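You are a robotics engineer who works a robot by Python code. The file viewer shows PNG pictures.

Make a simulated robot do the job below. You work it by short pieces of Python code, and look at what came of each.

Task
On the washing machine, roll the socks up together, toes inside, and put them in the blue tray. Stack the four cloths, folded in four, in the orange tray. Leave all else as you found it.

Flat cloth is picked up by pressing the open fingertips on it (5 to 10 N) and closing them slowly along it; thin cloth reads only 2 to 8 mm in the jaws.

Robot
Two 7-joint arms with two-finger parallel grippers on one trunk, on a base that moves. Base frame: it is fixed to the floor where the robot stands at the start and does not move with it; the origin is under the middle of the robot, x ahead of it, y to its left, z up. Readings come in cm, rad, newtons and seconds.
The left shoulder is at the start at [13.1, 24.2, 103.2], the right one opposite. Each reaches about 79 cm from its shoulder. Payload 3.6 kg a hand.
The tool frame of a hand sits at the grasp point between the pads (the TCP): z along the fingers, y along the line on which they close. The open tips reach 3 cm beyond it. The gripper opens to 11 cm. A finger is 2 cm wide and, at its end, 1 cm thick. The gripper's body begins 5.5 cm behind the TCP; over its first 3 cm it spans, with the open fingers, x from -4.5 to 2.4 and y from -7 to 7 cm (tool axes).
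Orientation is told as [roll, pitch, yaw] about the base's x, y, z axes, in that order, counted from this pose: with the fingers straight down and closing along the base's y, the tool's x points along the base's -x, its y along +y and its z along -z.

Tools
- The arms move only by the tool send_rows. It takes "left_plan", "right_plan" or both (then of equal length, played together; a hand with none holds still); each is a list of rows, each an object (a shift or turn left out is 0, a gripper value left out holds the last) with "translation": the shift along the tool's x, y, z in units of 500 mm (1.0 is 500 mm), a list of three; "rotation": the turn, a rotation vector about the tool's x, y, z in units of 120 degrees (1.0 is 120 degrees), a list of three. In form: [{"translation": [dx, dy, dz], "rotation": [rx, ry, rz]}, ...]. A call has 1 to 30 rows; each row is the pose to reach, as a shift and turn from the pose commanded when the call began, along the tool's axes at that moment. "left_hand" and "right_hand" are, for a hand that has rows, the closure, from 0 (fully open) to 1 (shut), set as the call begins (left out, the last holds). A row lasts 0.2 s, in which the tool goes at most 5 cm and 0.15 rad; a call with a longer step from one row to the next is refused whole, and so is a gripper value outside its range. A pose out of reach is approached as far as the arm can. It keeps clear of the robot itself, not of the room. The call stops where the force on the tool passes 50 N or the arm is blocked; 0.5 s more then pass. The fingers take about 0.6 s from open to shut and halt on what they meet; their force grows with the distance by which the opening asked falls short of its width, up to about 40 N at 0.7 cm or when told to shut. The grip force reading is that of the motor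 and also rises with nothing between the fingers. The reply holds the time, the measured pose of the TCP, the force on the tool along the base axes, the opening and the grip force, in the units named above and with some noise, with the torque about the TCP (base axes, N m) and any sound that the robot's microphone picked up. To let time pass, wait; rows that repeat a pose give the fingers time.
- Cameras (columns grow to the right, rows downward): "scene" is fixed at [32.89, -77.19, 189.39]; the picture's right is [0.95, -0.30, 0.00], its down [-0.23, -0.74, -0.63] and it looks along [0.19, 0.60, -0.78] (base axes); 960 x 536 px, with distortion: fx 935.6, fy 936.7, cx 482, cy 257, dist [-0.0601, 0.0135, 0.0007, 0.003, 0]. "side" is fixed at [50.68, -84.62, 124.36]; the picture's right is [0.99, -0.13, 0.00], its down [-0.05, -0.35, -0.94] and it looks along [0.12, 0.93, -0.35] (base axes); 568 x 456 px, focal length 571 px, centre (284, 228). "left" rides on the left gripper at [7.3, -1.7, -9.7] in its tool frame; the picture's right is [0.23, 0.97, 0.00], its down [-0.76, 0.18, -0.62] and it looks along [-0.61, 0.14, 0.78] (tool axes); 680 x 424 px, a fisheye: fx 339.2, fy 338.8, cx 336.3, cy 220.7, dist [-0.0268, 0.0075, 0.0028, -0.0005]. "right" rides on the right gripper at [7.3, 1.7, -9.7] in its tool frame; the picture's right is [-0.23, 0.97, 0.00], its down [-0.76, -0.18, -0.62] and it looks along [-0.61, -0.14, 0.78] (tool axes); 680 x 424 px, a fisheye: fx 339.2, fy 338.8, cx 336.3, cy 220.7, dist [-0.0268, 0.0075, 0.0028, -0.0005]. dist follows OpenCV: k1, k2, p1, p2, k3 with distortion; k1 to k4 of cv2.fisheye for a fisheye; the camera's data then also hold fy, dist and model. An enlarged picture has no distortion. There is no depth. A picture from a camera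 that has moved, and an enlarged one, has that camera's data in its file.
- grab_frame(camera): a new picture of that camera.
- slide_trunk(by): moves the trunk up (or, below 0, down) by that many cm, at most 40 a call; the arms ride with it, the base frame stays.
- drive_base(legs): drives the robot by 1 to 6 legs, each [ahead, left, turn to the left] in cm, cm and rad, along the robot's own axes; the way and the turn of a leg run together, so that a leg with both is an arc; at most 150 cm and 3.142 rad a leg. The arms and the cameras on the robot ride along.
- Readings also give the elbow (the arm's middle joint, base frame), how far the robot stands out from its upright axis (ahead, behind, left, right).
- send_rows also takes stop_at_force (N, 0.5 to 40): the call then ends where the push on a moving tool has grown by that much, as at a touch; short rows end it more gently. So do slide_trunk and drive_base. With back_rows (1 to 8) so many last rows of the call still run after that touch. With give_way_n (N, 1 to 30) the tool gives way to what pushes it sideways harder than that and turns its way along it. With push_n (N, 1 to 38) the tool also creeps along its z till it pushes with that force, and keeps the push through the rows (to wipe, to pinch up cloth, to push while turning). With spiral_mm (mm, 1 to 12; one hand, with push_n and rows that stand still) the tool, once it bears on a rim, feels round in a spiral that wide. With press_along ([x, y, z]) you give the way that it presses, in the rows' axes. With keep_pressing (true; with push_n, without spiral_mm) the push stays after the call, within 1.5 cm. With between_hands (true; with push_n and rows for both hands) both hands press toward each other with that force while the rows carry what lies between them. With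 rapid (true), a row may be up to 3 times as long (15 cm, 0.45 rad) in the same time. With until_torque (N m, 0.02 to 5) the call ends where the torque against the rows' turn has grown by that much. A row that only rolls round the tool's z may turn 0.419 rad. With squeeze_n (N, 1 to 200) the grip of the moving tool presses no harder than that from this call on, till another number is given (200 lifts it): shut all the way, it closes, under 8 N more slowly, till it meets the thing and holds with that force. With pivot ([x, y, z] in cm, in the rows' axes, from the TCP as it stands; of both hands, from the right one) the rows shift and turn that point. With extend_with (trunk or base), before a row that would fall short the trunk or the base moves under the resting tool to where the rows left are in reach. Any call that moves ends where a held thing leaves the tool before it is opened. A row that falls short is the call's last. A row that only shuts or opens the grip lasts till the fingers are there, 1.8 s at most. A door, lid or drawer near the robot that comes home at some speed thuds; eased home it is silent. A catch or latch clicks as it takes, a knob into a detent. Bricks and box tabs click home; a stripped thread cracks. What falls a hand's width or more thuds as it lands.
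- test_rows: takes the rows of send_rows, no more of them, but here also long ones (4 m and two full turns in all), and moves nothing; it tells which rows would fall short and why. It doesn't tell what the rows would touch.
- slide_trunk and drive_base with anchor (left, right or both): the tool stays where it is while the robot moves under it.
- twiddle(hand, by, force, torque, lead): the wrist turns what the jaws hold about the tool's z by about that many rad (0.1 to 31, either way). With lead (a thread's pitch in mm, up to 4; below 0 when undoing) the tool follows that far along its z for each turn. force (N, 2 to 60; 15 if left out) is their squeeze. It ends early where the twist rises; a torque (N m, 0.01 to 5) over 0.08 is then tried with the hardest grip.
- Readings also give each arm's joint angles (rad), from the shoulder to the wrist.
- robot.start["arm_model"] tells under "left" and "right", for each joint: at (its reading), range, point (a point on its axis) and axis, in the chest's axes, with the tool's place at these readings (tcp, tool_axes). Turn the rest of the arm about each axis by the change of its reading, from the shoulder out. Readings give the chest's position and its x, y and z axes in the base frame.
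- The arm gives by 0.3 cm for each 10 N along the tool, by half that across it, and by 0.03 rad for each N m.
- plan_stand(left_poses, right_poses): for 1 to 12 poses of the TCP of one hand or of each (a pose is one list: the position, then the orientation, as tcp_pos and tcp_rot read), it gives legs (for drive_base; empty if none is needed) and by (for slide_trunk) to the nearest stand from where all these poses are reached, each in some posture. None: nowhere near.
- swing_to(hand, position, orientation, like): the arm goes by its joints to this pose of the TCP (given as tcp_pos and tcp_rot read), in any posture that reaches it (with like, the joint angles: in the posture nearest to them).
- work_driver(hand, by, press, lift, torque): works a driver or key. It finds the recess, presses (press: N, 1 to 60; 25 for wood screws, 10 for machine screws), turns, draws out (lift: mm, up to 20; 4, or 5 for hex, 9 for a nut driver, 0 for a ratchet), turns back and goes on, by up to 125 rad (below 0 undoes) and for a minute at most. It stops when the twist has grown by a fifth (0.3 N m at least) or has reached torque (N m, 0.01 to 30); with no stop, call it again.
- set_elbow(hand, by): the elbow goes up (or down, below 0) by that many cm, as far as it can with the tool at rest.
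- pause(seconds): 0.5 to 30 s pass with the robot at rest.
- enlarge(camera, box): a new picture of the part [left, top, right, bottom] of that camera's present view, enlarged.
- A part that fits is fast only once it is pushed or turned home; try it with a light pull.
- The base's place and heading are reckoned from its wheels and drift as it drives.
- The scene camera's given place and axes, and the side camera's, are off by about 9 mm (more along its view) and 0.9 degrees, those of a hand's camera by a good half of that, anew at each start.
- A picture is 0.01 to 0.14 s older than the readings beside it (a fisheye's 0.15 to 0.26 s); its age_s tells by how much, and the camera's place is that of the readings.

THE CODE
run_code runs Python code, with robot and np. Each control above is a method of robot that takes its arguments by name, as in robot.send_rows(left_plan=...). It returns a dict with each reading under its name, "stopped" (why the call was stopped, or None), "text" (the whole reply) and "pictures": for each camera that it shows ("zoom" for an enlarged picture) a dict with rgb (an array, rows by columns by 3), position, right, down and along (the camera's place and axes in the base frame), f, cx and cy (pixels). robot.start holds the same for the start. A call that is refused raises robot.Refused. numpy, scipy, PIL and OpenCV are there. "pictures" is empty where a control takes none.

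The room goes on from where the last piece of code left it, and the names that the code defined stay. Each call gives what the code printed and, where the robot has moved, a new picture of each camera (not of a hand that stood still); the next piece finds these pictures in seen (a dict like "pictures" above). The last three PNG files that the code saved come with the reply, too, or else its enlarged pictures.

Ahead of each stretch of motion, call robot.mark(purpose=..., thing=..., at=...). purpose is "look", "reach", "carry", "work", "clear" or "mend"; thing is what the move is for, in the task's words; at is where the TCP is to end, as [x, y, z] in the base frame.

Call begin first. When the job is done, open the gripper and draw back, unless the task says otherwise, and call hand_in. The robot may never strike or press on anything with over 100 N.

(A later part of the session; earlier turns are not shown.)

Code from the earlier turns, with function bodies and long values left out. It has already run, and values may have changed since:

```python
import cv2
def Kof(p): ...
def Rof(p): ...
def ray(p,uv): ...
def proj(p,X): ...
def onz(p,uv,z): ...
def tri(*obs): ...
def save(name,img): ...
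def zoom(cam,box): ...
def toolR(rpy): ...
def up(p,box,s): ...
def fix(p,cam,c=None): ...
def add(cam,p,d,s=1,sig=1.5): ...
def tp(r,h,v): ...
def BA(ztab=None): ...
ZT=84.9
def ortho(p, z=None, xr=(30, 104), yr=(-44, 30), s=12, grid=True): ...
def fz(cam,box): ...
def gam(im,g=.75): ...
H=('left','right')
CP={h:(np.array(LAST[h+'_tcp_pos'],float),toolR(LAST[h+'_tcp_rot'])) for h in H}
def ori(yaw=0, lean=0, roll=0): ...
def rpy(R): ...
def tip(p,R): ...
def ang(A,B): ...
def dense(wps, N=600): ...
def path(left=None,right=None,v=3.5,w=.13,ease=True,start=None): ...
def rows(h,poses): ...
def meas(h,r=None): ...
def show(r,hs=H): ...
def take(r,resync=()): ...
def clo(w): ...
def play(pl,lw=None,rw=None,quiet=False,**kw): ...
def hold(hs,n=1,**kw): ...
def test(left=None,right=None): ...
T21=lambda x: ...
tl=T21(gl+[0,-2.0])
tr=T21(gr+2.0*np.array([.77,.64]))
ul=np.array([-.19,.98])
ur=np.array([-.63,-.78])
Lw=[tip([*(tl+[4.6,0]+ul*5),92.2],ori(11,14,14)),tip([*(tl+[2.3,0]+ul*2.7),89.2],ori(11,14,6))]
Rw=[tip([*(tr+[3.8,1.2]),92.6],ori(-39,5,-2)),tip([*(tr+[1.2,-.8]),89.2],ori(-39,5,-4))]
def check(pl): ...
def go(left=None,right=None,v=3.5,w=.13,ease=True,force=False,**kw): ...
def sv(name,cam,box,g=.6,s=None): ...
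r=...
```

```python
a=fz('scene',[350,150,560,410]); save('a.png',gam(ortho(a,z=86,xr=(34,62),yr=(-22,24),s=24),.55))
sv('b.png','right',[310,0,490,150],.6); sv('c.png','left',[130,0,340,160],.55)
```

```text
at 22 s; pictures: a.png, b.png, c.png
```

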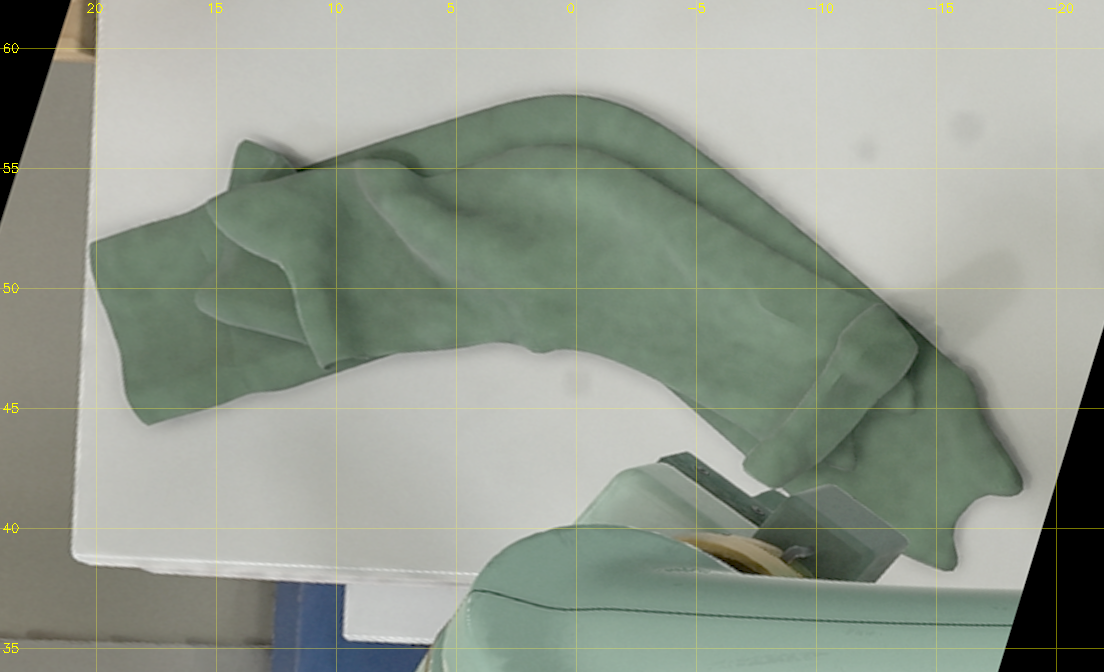

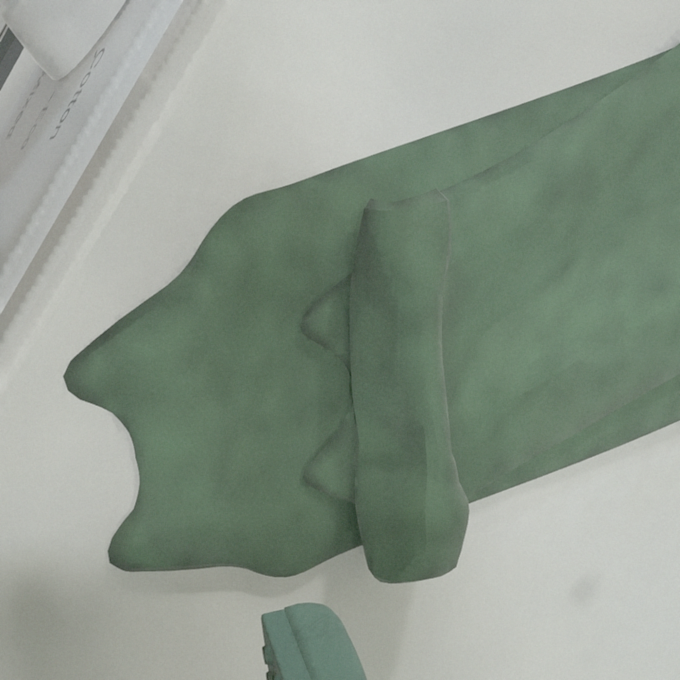

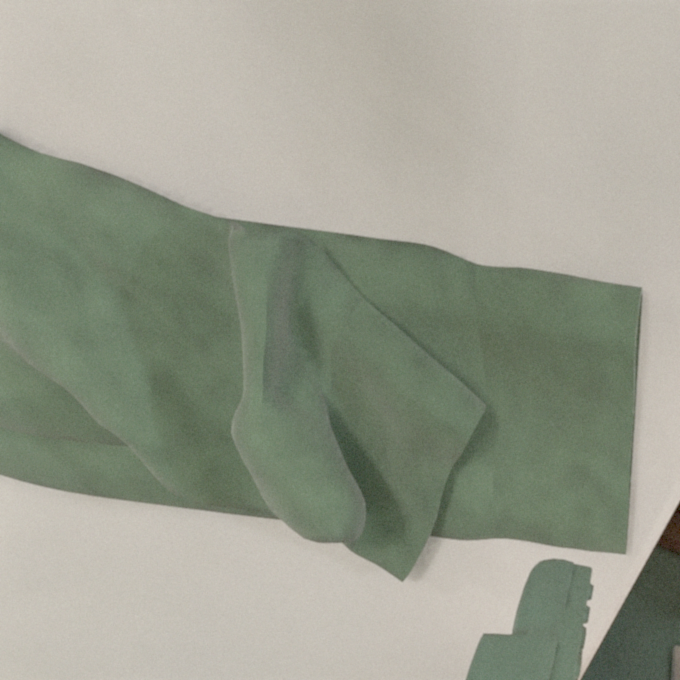

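```python
zb=fz('right',[310,0,490,150]); zc=fz('left',[130,0,340,160]); zs=fz('side',[120,190,300,335])
for n,a,b in [('tipIn',(302,327),(214,556)),('tipOut',(302,476),(297,594)),('s1In',(64,378),(47,647)),('s1Out',(112,563),(170,696))]:
    print(n,*tri((zb,a),(zs,np.array(b)/1.6)),onz(zb,a,85.8))
print('crown',onz(zb,[(352,300),(355,400),(358,500),(445,300),(445,400)],87))
print('cuffOut',*tri((zc,(403,581)),(zs,np.array((641,210))/1.6)),onz(zc,[(403,581),(486,407),(626,553),(641,288),(430,537)],85.7))
uf=np.array([.64,.77])
g=np.array([43.9,-12.7])-uf*.3
for yl,rl,ll in [(0,-35,0),(-20,-35,0),(0,-30,10)]:
    RA=ori(yl,ll,rl)
    test([tip([52,2,92],RA),tip([52.3,-2,85.6],RA)],[tip([*g,90],ori(-129)),tip([*g,85.5],ori(-129))])
```

```text
tipIn [ 42.59 -11.12  85.46] [0.08 0.08] [[ 42.5  -11.15  85.8 ]]
tipOut [ 44.95 -13.59  85.39] [0.01 0.01] [[ 44.71 -13.63  85.8 ]]
s1In [ 38.4  -15.03  85.08] [0.07 0.07] [[ 38.23 -15.03  85.8 ]]
s1Out [ 41.86 -17.92  85.01] [0.05 0.05] [[ 41.55 -17.84  85.8 ]]
crown [[ 42.57 -10.36  87.  ]
 [ 44.04 -11.79  87.  ]
 [ 45.7  -13.41  87.  ]
 [ 44.55  -9.08  87.  ]
 [ 46.12 -10.53  87.  ]]
cuffOut [56.45 14.68 85.17] [0.1 0.1] [[56.16 14.77 85.7 ]
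 [49.08 16.02 85.7 ]
 [51.8  21.44 85.7 ]
 [44.4  19.   85.7 ]
 [54.03 15.31 85.7 ]]
every row is in reach
every row is in reach
every row is in reach
at 22 s; pictures: scene, side, 050_zoom.png, 051_zoom.png, 052_zoom.png
```

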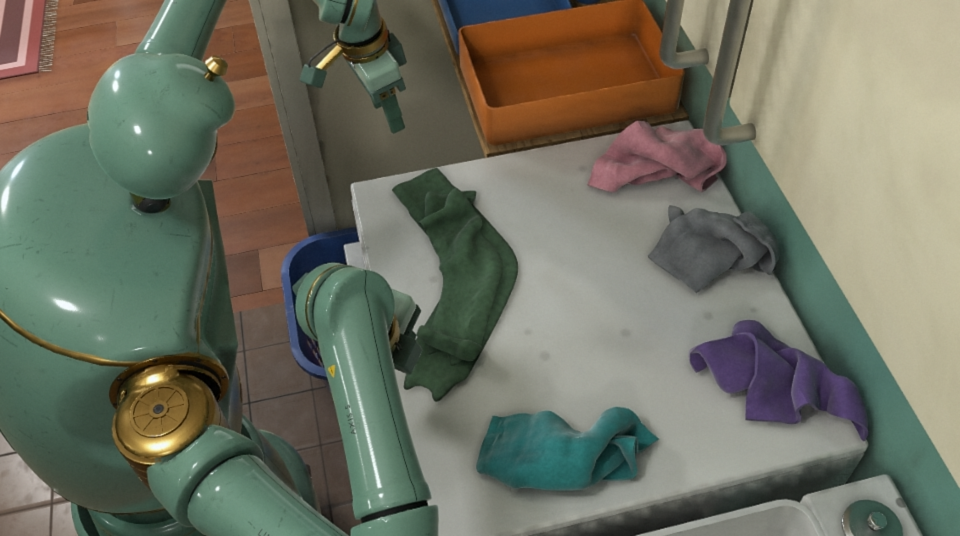

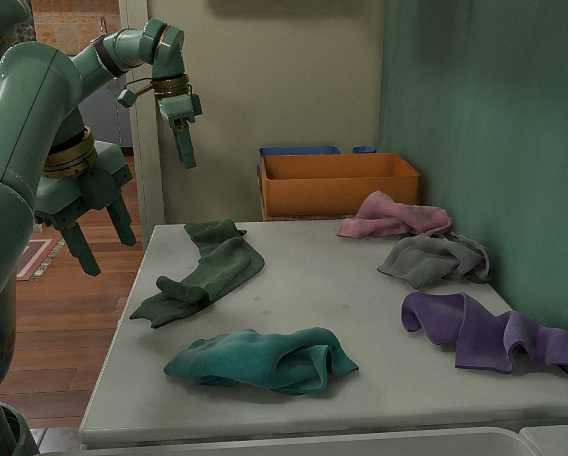

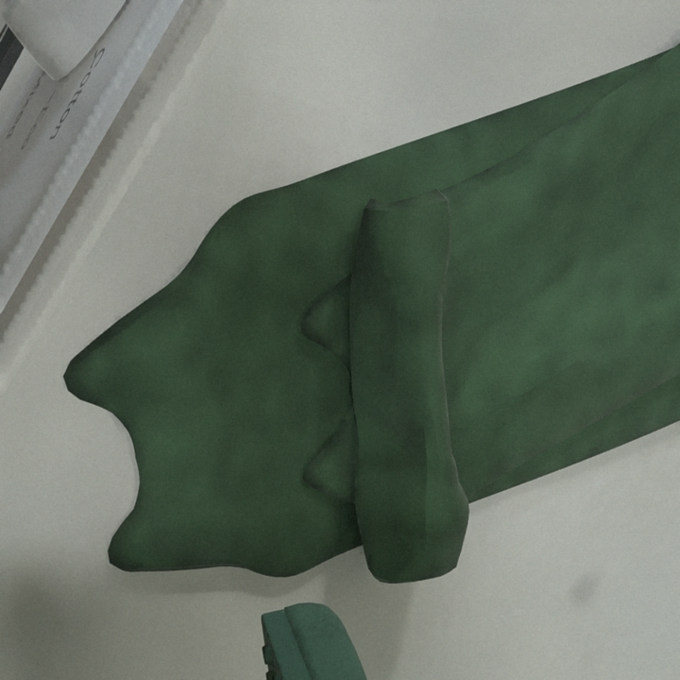

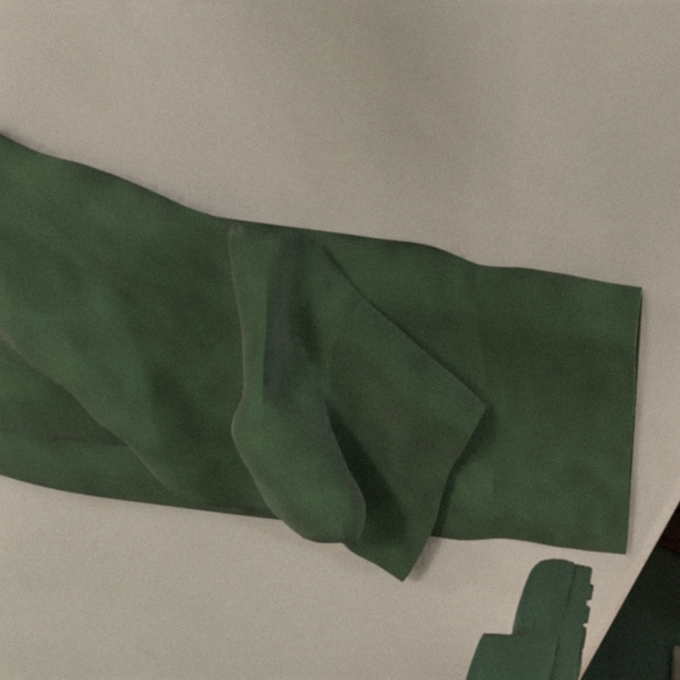

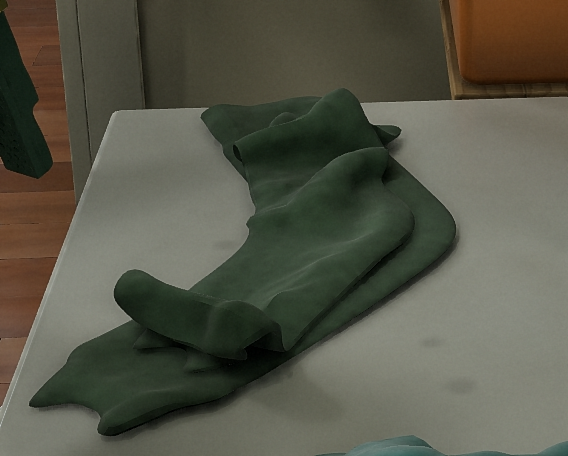

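```python
RA=ori(-10,0,-30); RD=ori(-133); uf=np.array([.68,.73]); g=np.array([43.77,-12.35])+uf*.3
robot.mark(purpose='mend',thing='smooth out the toe of the top sock',at=[*(g-uf*5.6),88.1])
r=go([tip([52,3,92],RA),tip([52.4,-1.8,87.5],RA),tip([52.4,-1.9,86.3],RA)],[tip([*(g-uf*2.5),90],RD),tip([*(g-uf*1.4),86.1],RD),tip([*g,85.8],RD)],lw=0.6,rw=2.4,v=4,w=.148)
pl={'left':[tip([52.4,-2,85.8],RA)]*3,'right':[tip([*g,85.4],RD)]*3}
r=play(pl,push_n=3)
sv('a.png','side',[120,230,270,335],.55)
for h in H: p,R=meas(h); print(h,'tips',p+3*R[:,2])
```

```text
t 25.2 rows 14 wall 10
  left [52.62 -0.5  88.95] rpy [-30.   0. -10.] F [-0.1, 0.2, -0.3] w 0.78 g 0.0
  right [ 43.91 -12.14  88.72] rpy [   0.   -0. -133.] F [0.0, 0.0, -0.1] w 2.33 g 0.1
t 26.0 rows 3 wall 11
  left [52.61 -0.62 88.45] rpy [-30.  -0. -10.] F [1.0, 0.9, 5.5] w 0.78 g 0.1
  right [ 43.9  -12.12  88.26] rpy [   1.    0. -133.] F [0.7, 0.4, 2.9] w 2.33 g 0.0
left tips [52.35 -2.1  85.85]
right tips [ 43.92 -12.14  85.26]
at 26 s; pictures: scene, right, left, side, a.png
```

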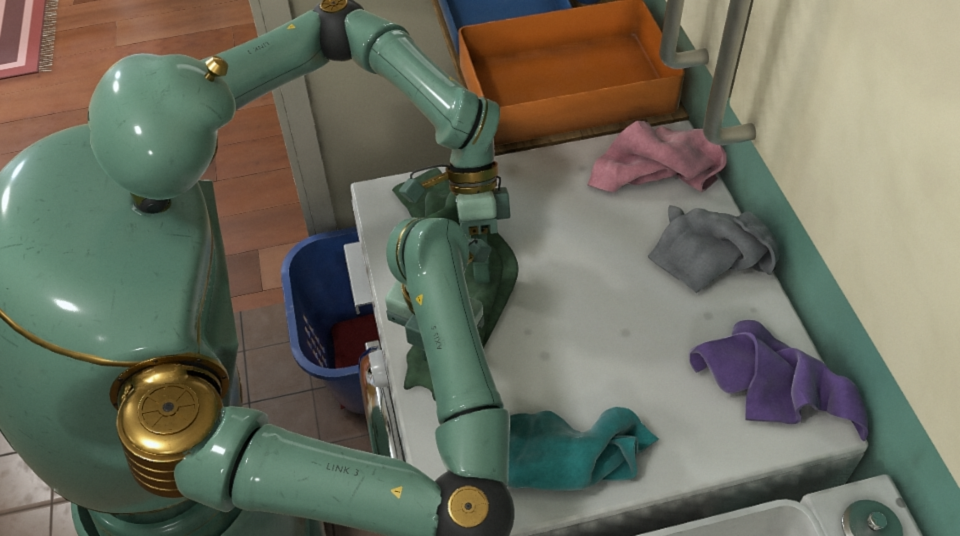

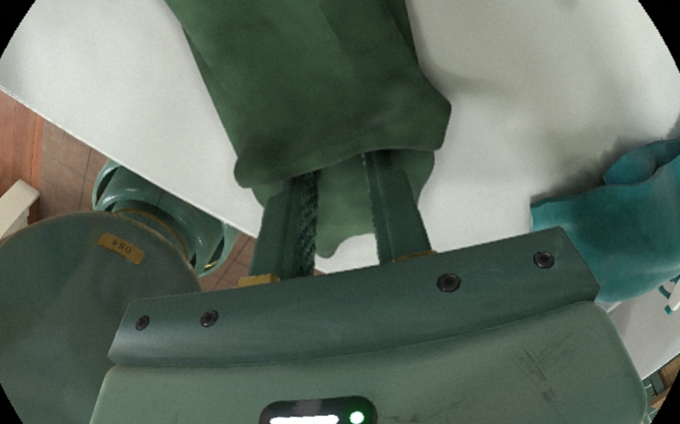

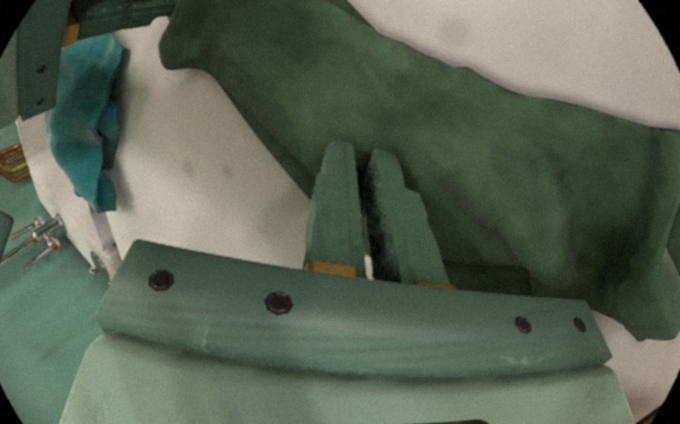

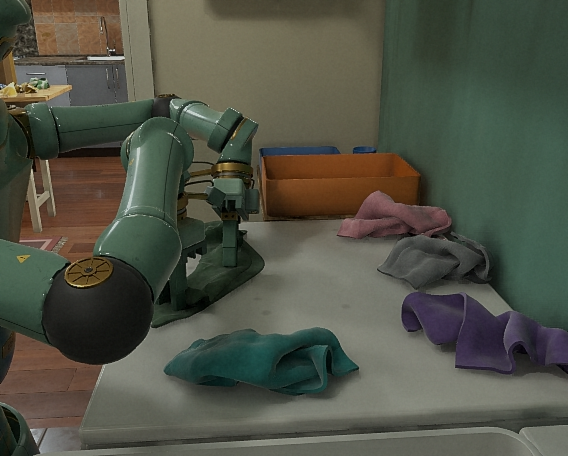

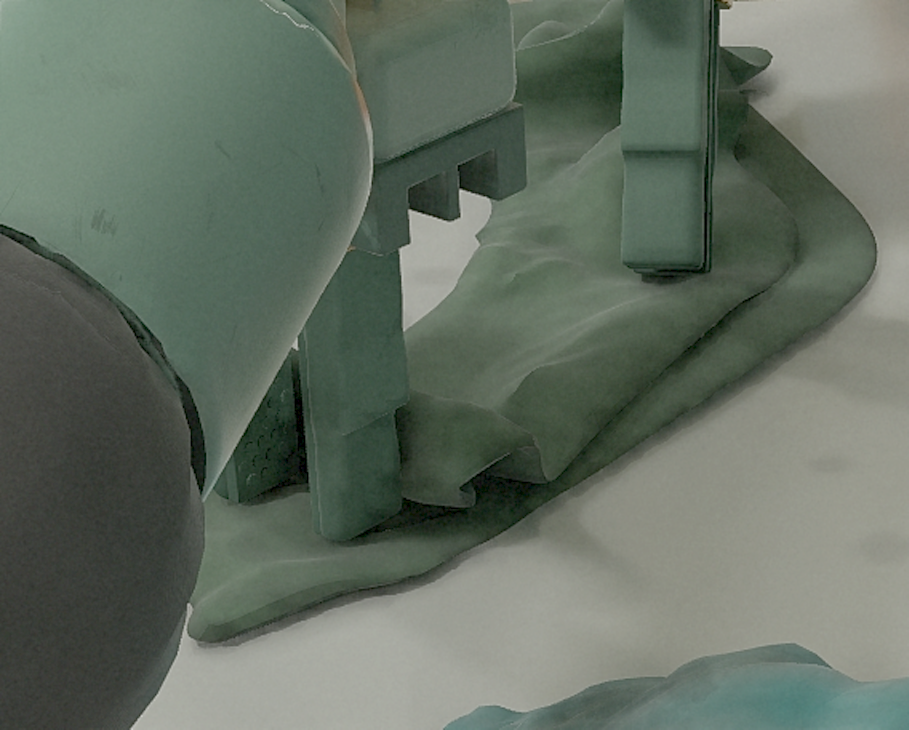

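```python
pR,RR_=CP['right']; d=np.r_[-uf,0]
pl={'left':[CP['left']]*7,'right':[(pR+d*5.3*k/7,RR_) for k in range(1,8)]}
r=play(pl,push_n=2.5)
sv('a.png','side',[110,230,270,345],.55)
```

```text
t 28.0 rows 7 wall 26
  left [52.63 -0.61 88.48] rpy [-30.   0. -10.] F [-0.4, -0.2, 3.2] w 0.78 g 0.1
  right [ 40.29 -16.05  88.15] rpy [   0.    0. -133.] F [0.6, 0.1, 0.3] w 2.33 g 0.0
at 28 s; pictures: scene, right, side, a.png
```

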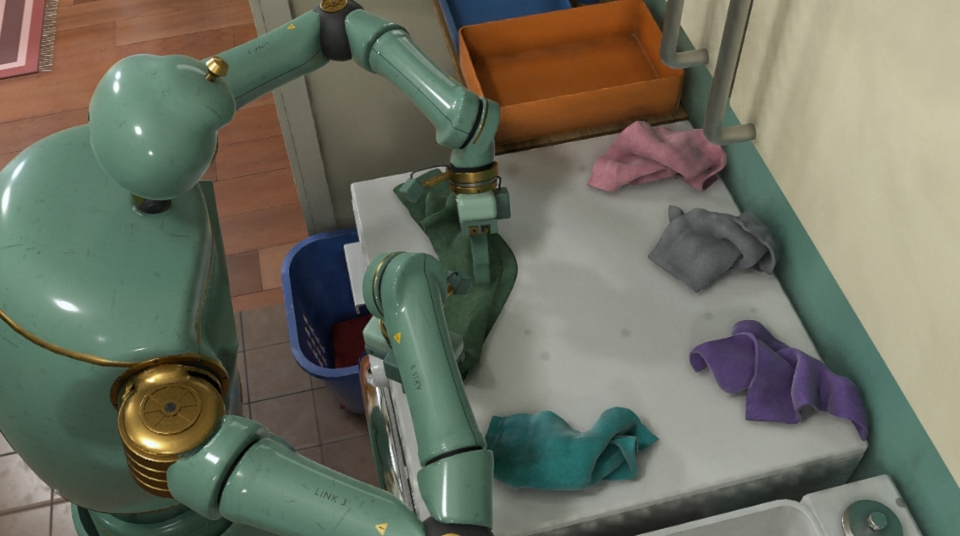

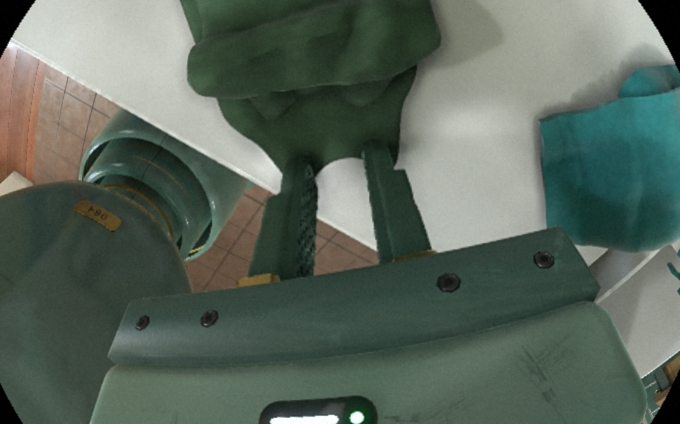

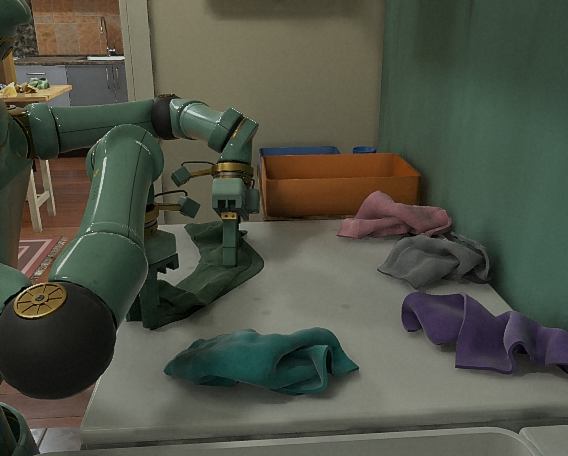

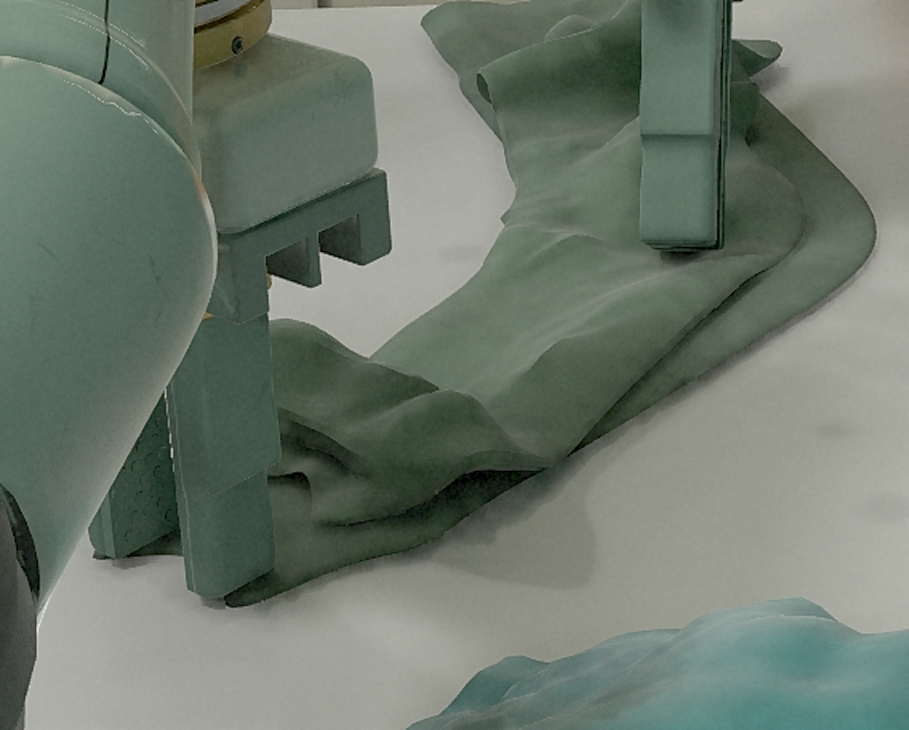

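```python
zb=fz('right',[170,0,470,200]); save('b.png',gam(zb['rgb'],.5))
save('c.png',gam(ortho(zb,z=85.5,xr=(35,53),yr=(-21,-3),s=45),.5))
```

```text
at 28 s; pictures: b.png, c.png
```

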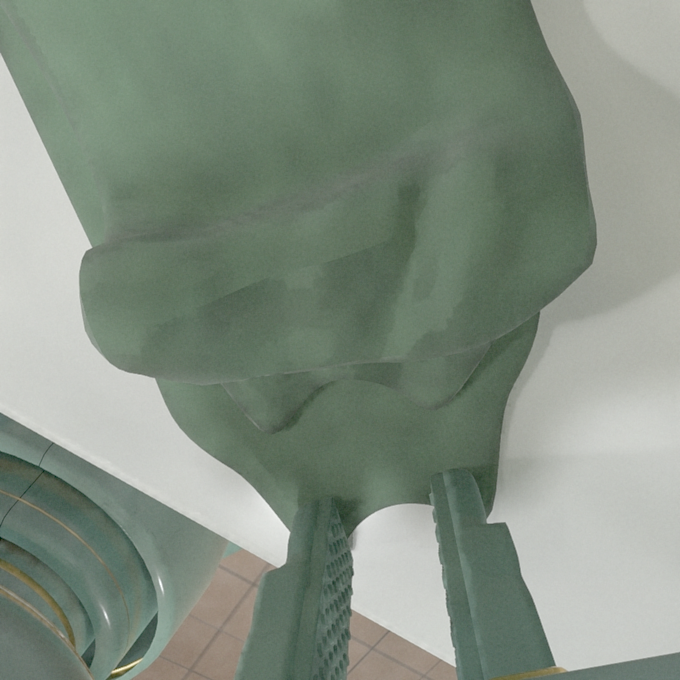

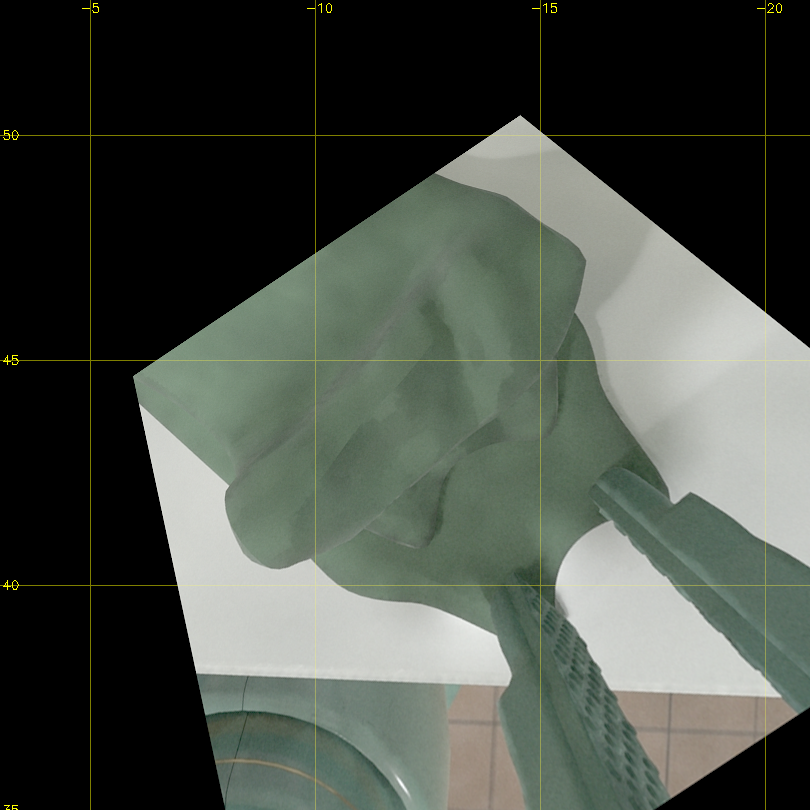

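```python
G=np.array([42.45,-13.45]); YF=-42; RP=ori(YF,0,4)
robot.mark(purpose='reach',thing='toes of both socks',at=tip([*G,85.4],RP)[0].tolist())
p0=CP['right'][0]
r=go([tip([52.6,0,90],RA),tip([53,8,95],ori(-5,5,-22)),tip([53,14,97],ori(0,8,-15))],
     [(p0+[0,0,2.2],ori(-128)),tip([*(G-uf*.3),88.8],ori(-70,0,2)),tip([*G,86.6],RP)],rw=4.5,v=4,w=.148)
r=play({'right':[tip([*G,85.6],RP)]*4},push_n=8)
p,R=meas('right'); print('tips',p+3*R[:,2])
r=hold(['right'],5,rw=0,push_n=8,squeeze_n=7)
sv('a.png','side',[110,230,270,345],.55); sv('b.png','right',[220,20,500,240],.55)
```

```text
t 31.0 rows 13 wall 16
  left [52.62 14.84 99.76] rpy [-15.  -8.  -0.] F [0.5, 0.2, -0.7] w 0.78 g 0.0
  right [ 42.4  -13.53  89.55] rpy [  4.  -0. -42.] F [0.0, 0.0, 0.1] w 4.5 g 0.1
t 31.9 rows 4 wall 11
  right [ 42.36 -13.54  88.23] rpy [  4.  -0. -42.] F [0.1, -1.4, 8.8] w 4.5 g 0.1
tips [ 42.52 -13.4   85.24]
t 36.2 rows 5 wall 59
  right [ 42.39 -13.48  88.27] rpy [  4.  -1. -42.] F [0.6, 0.3, 9.2] w 0.71 g 8.9
at 36 s; pictures: scene, right, left, side, a.png, b.png
```

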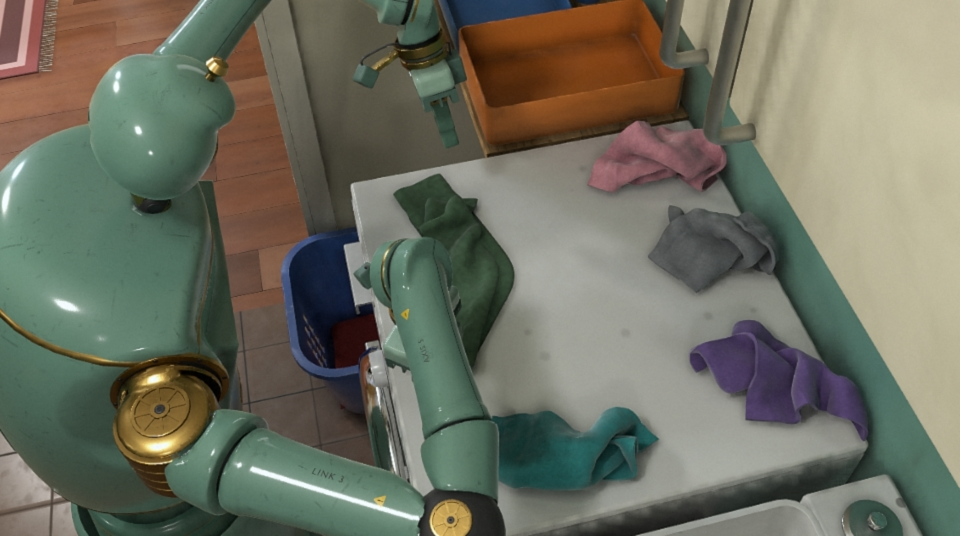

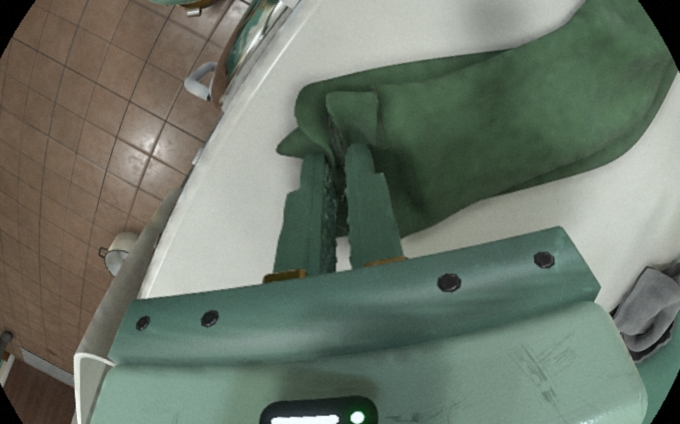

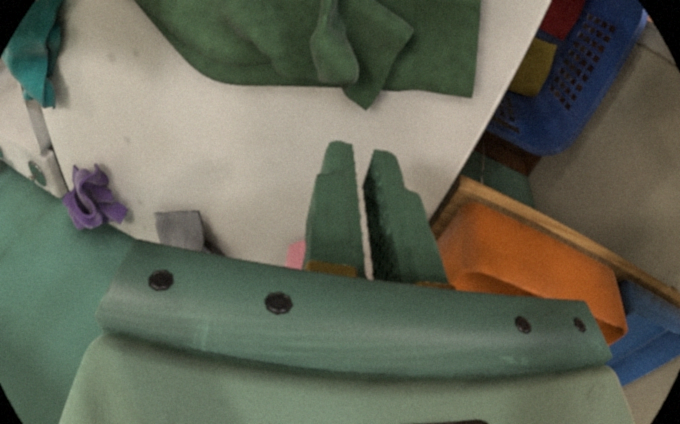

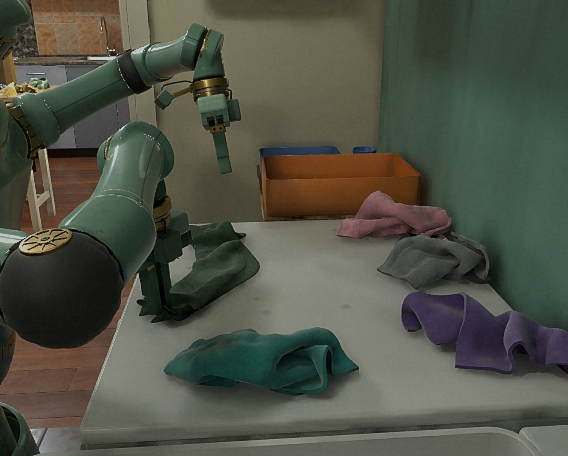

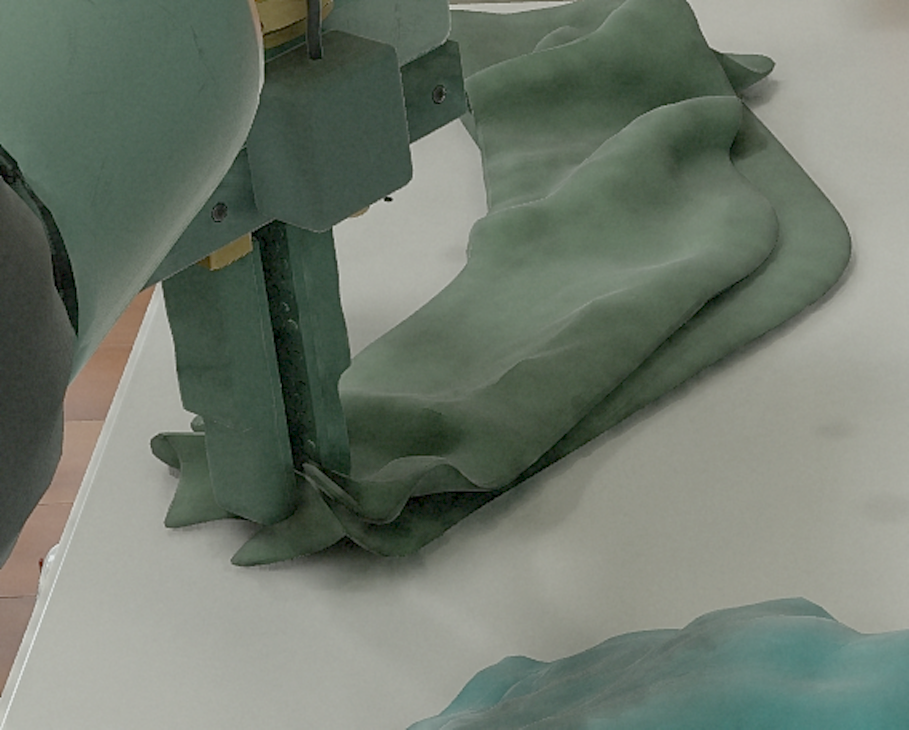

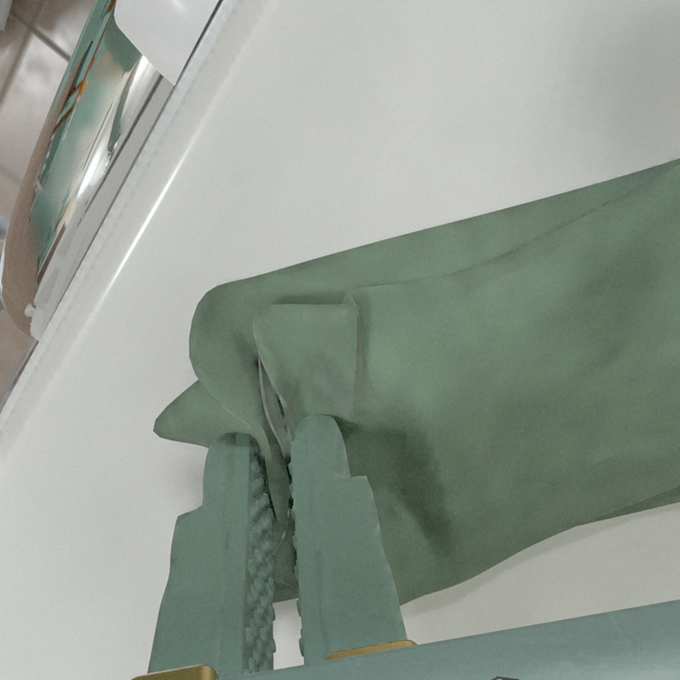

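```python
uf=np.array([.67,.74])
def sp(s,h,roll,G=G,u=None,yaw=None): return tip([*(G+(uf if u is None else u)*s),ZT+h],ori(YF if yaw is None else yaw,0,roll))
W=[sp(.8,2.4,-5),sp(3,4.5,-22),sp(5.6,4.2,-38),sp(7.4,2.3,-47)]
t=check(path(right=W)); print(t)
if t is None:
    robot.mark(purpose='work',thing='roll the socks, toes inside',at=W[-1][0].tolist())
    r=go(right=W,v=1.8,w=.11,squeeze_n=15)
    sv('a.png','side',[120,215,280,335],.55); sv('b.png','right',[170,0,500,240],.55)
```

```text
None
t 38.7 rows 10 wall 39
  right [48.87 -6.39 89.26] rpy [-47.   0. -42.] F [-0.2, 0.6, -0.4] w 0.62 g 13.2
at 39 s; pictures: scene, right, side, a.png, b.png
```

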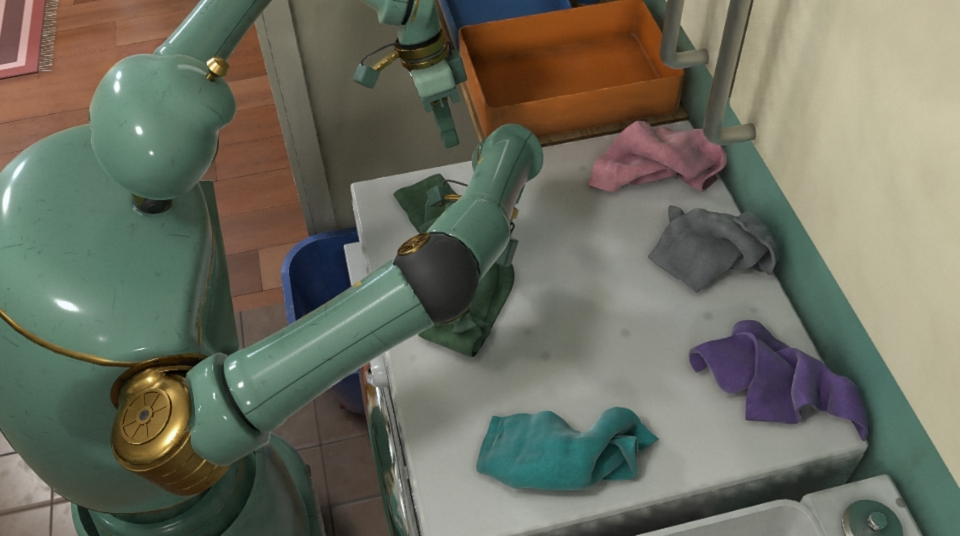

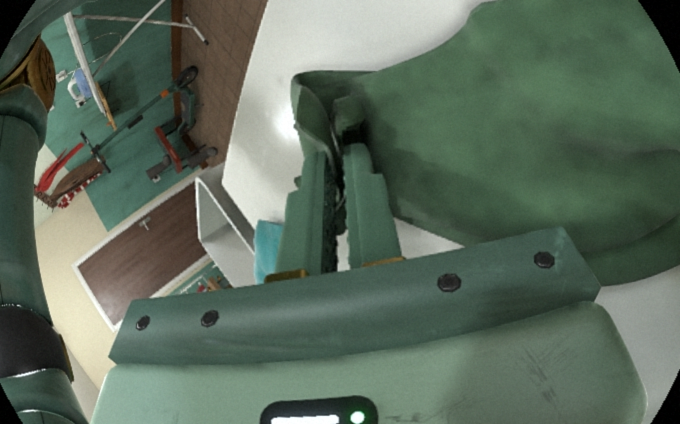

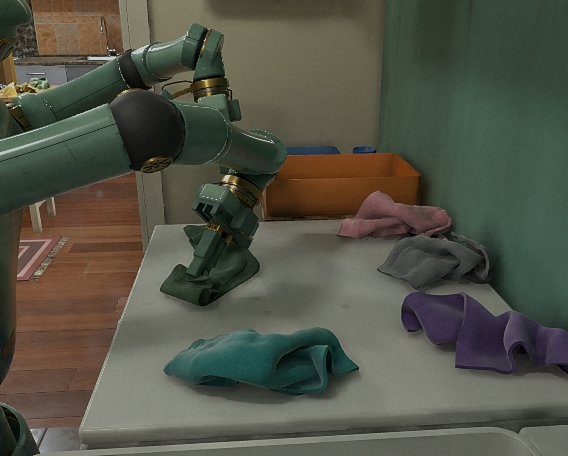

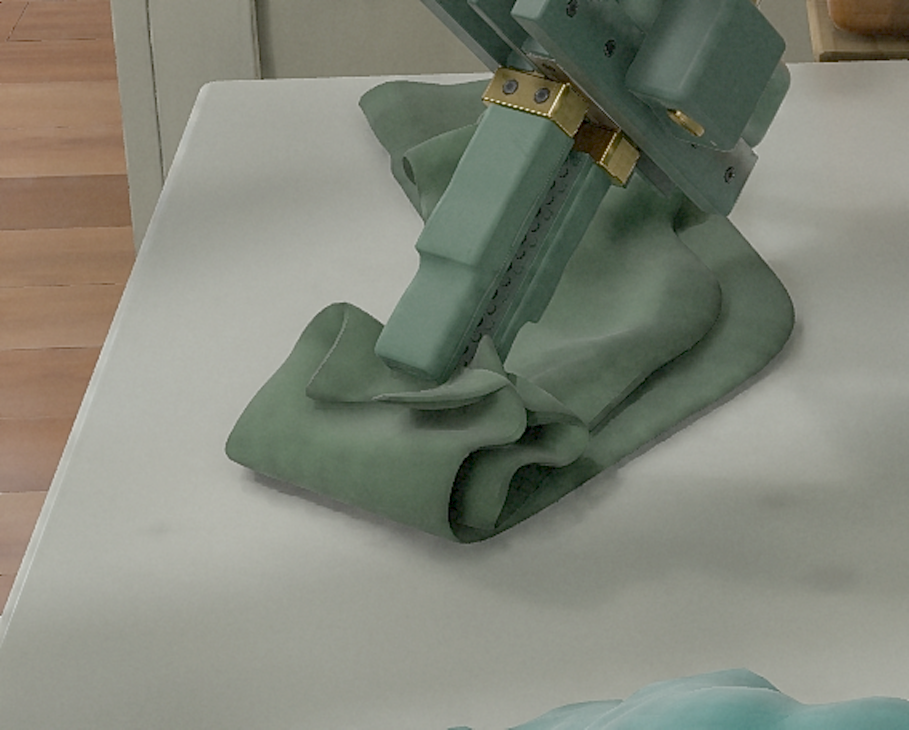

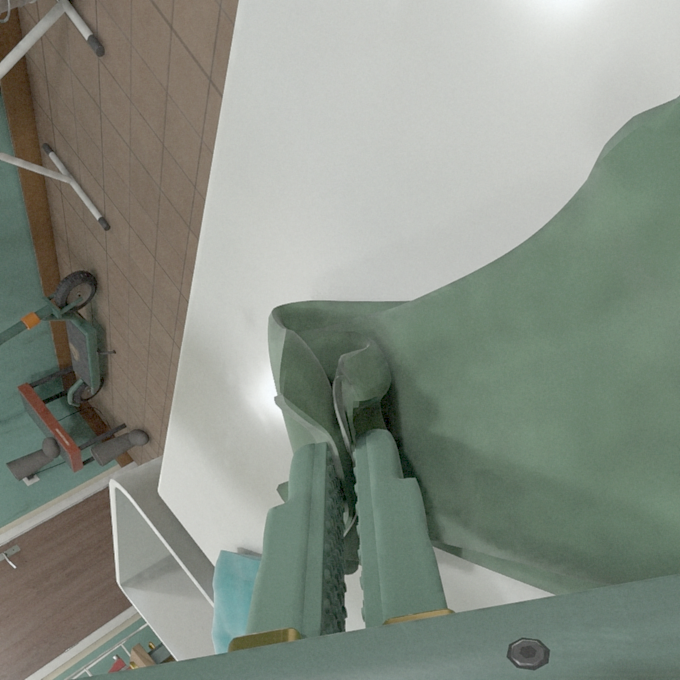

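```python
p0,R0=CP['right']
robot.mark(purpose='clear',thing='core of the sock roll',at=(p0-R0[:,2]*4+[0,0,4]).tolist())
r=go(right=[(p0+np.r_[uf*.5,0.1],R0)],rw=2.0,v=.3,ease=False)
p1=CP['right'][0]
r=go(right=[(p1-R0[:,2]*3+np.r_[uf*.3,0],R0),tip([*(G+uf*9),ZT+8.5],ori(YF-15,0,-28))],v=2.5)
sv('a.png','side',[130,215,290,335],.55); sv('b.png','right',[170,0,500,240],.55)
```

```text
t 39.7 rows 2 wall 14
  right [49.2  -6.03 89.33] rpy [-47.  -0. -42.] F [-0.3, 0.5, -0.7] w 2.01 g 0.0
t 41.3 rows 6 wall 16
  right [49.65 -6.15 95.94] rpy [-28.   0. -57.] F [-0.7, 0.4, -0.1] w 2.01 g 0.0
at 41 s; pictures: scene, right, side, a.png, b.png
```

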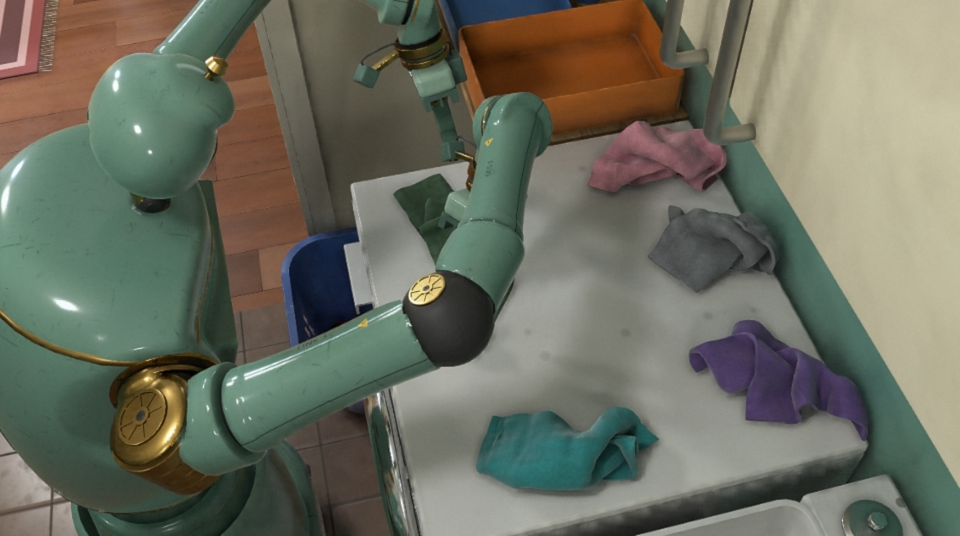

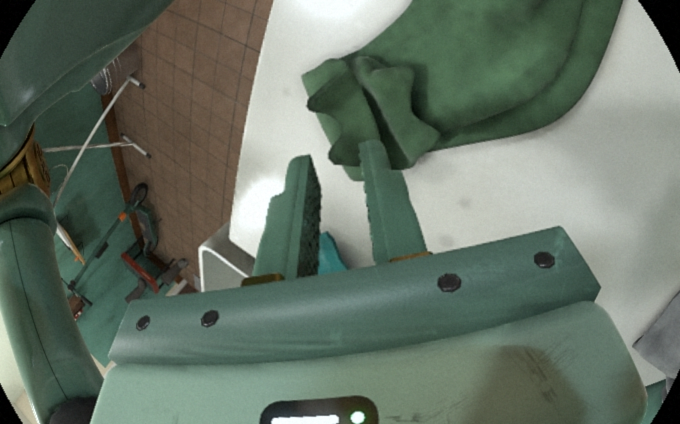

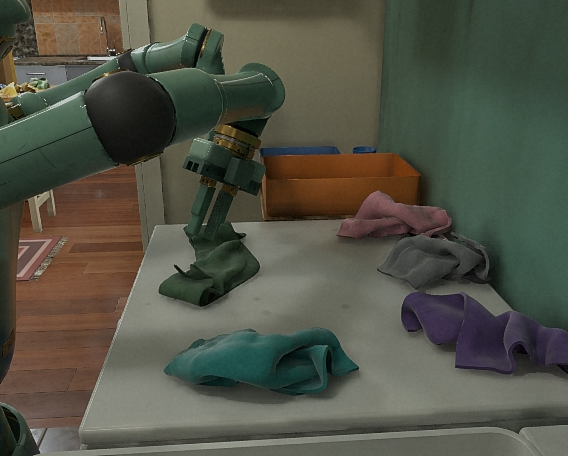

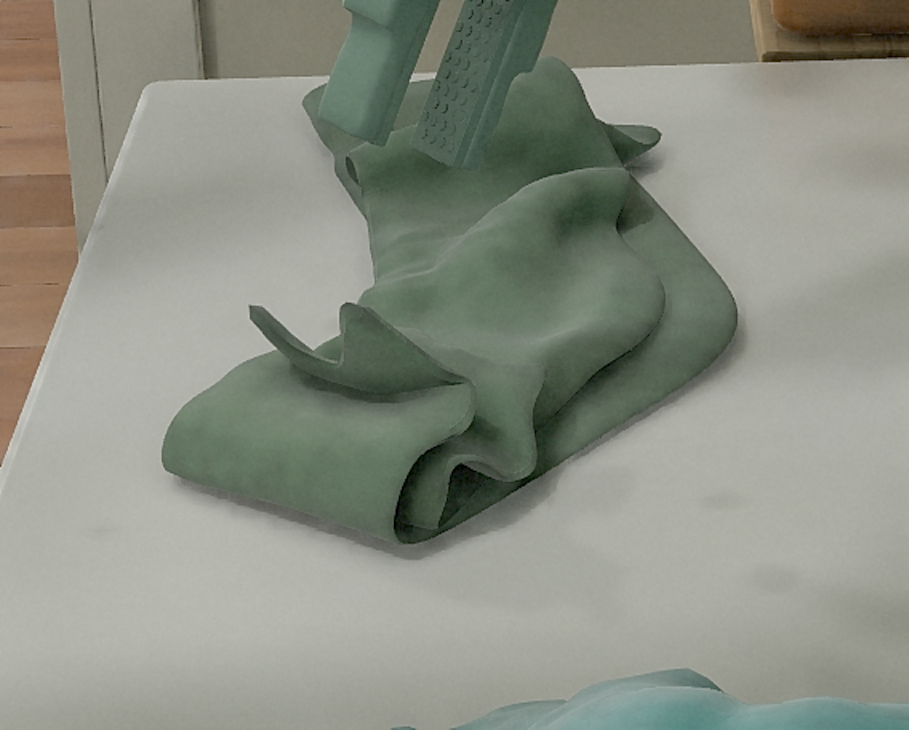

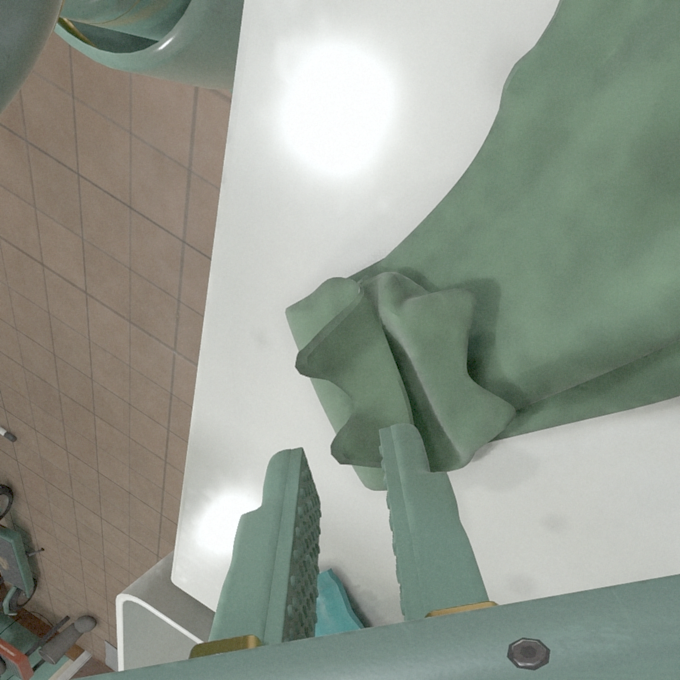

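```python
zb=fz('right',[170,0,500,240]); zs=fz('side',[130,215,290,335])
for n,a,b in [('rearIn',(287,312),(162,460)),('rearOut',(372,488),(393,515)),('frontOut',(517,412),(541,372)),('tipIn',(298,368),(250,307)),('tipOut',(333,450),(346,305)),('bunchOut',(462,466),(528,475))]:
    print(n,*tri((zb,a),(zs,np.array(b)/1.6)))
save('c.png',gam(ortho(zb,z=86,xr=(38,58),yr=(-18,2),s=40),.55))
C=np.array([46.3,-9.3,ZT+1.5])
def eg(h,C,head,a,depth=1.0):
    # end grip: C roll centre, head = rolling direction (deg from +x), a = tilt (neg: wrist behind the roll, pos: wrist ahead)
    R=ori(head,-a) if h=='left' else ori(head-180,a)
    return tip(np.array(C)+R[:,2]*depth,R)
for a0,a1 in[(-60,45),(-45,45)]:
    print('right',a0,a1,check(path(right=[eg('right',C+[0,0,7],52,0),eg('right',C,52,a0),eg('right',C+[1,1,1],52,0),eg('right',C+[2,2,1],52,a1)])))
```

```text
rearIn [41.85 -8.38 85.43] [0.05 0.05]
rearOut [ 48.08 -13.66  86.21] [0.27 0.27]
frontOut [51.79 -6.6  86.46] [0.14 0.14]
tipIn [44.43 -7.69 89.27] [0.15 0.15]
tipOut [46.9  -9.46 90.01] [0.09 0.09]
bunchOut [ 51.25 -10.53  85.47] [0.1 0.1]
right -60 45 right hand would fall short: row 16, 17, 18 (row 16: joint 4 at its end (1 is at the shoulder); short by 0.9 cm and 0.122 rad; another posture of the arm reaches the last pose; with extend_with the robot looks for a place from which the rows are in reach)
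right -45 45 None
at 41 s; pictures: scene, side, c.png
```

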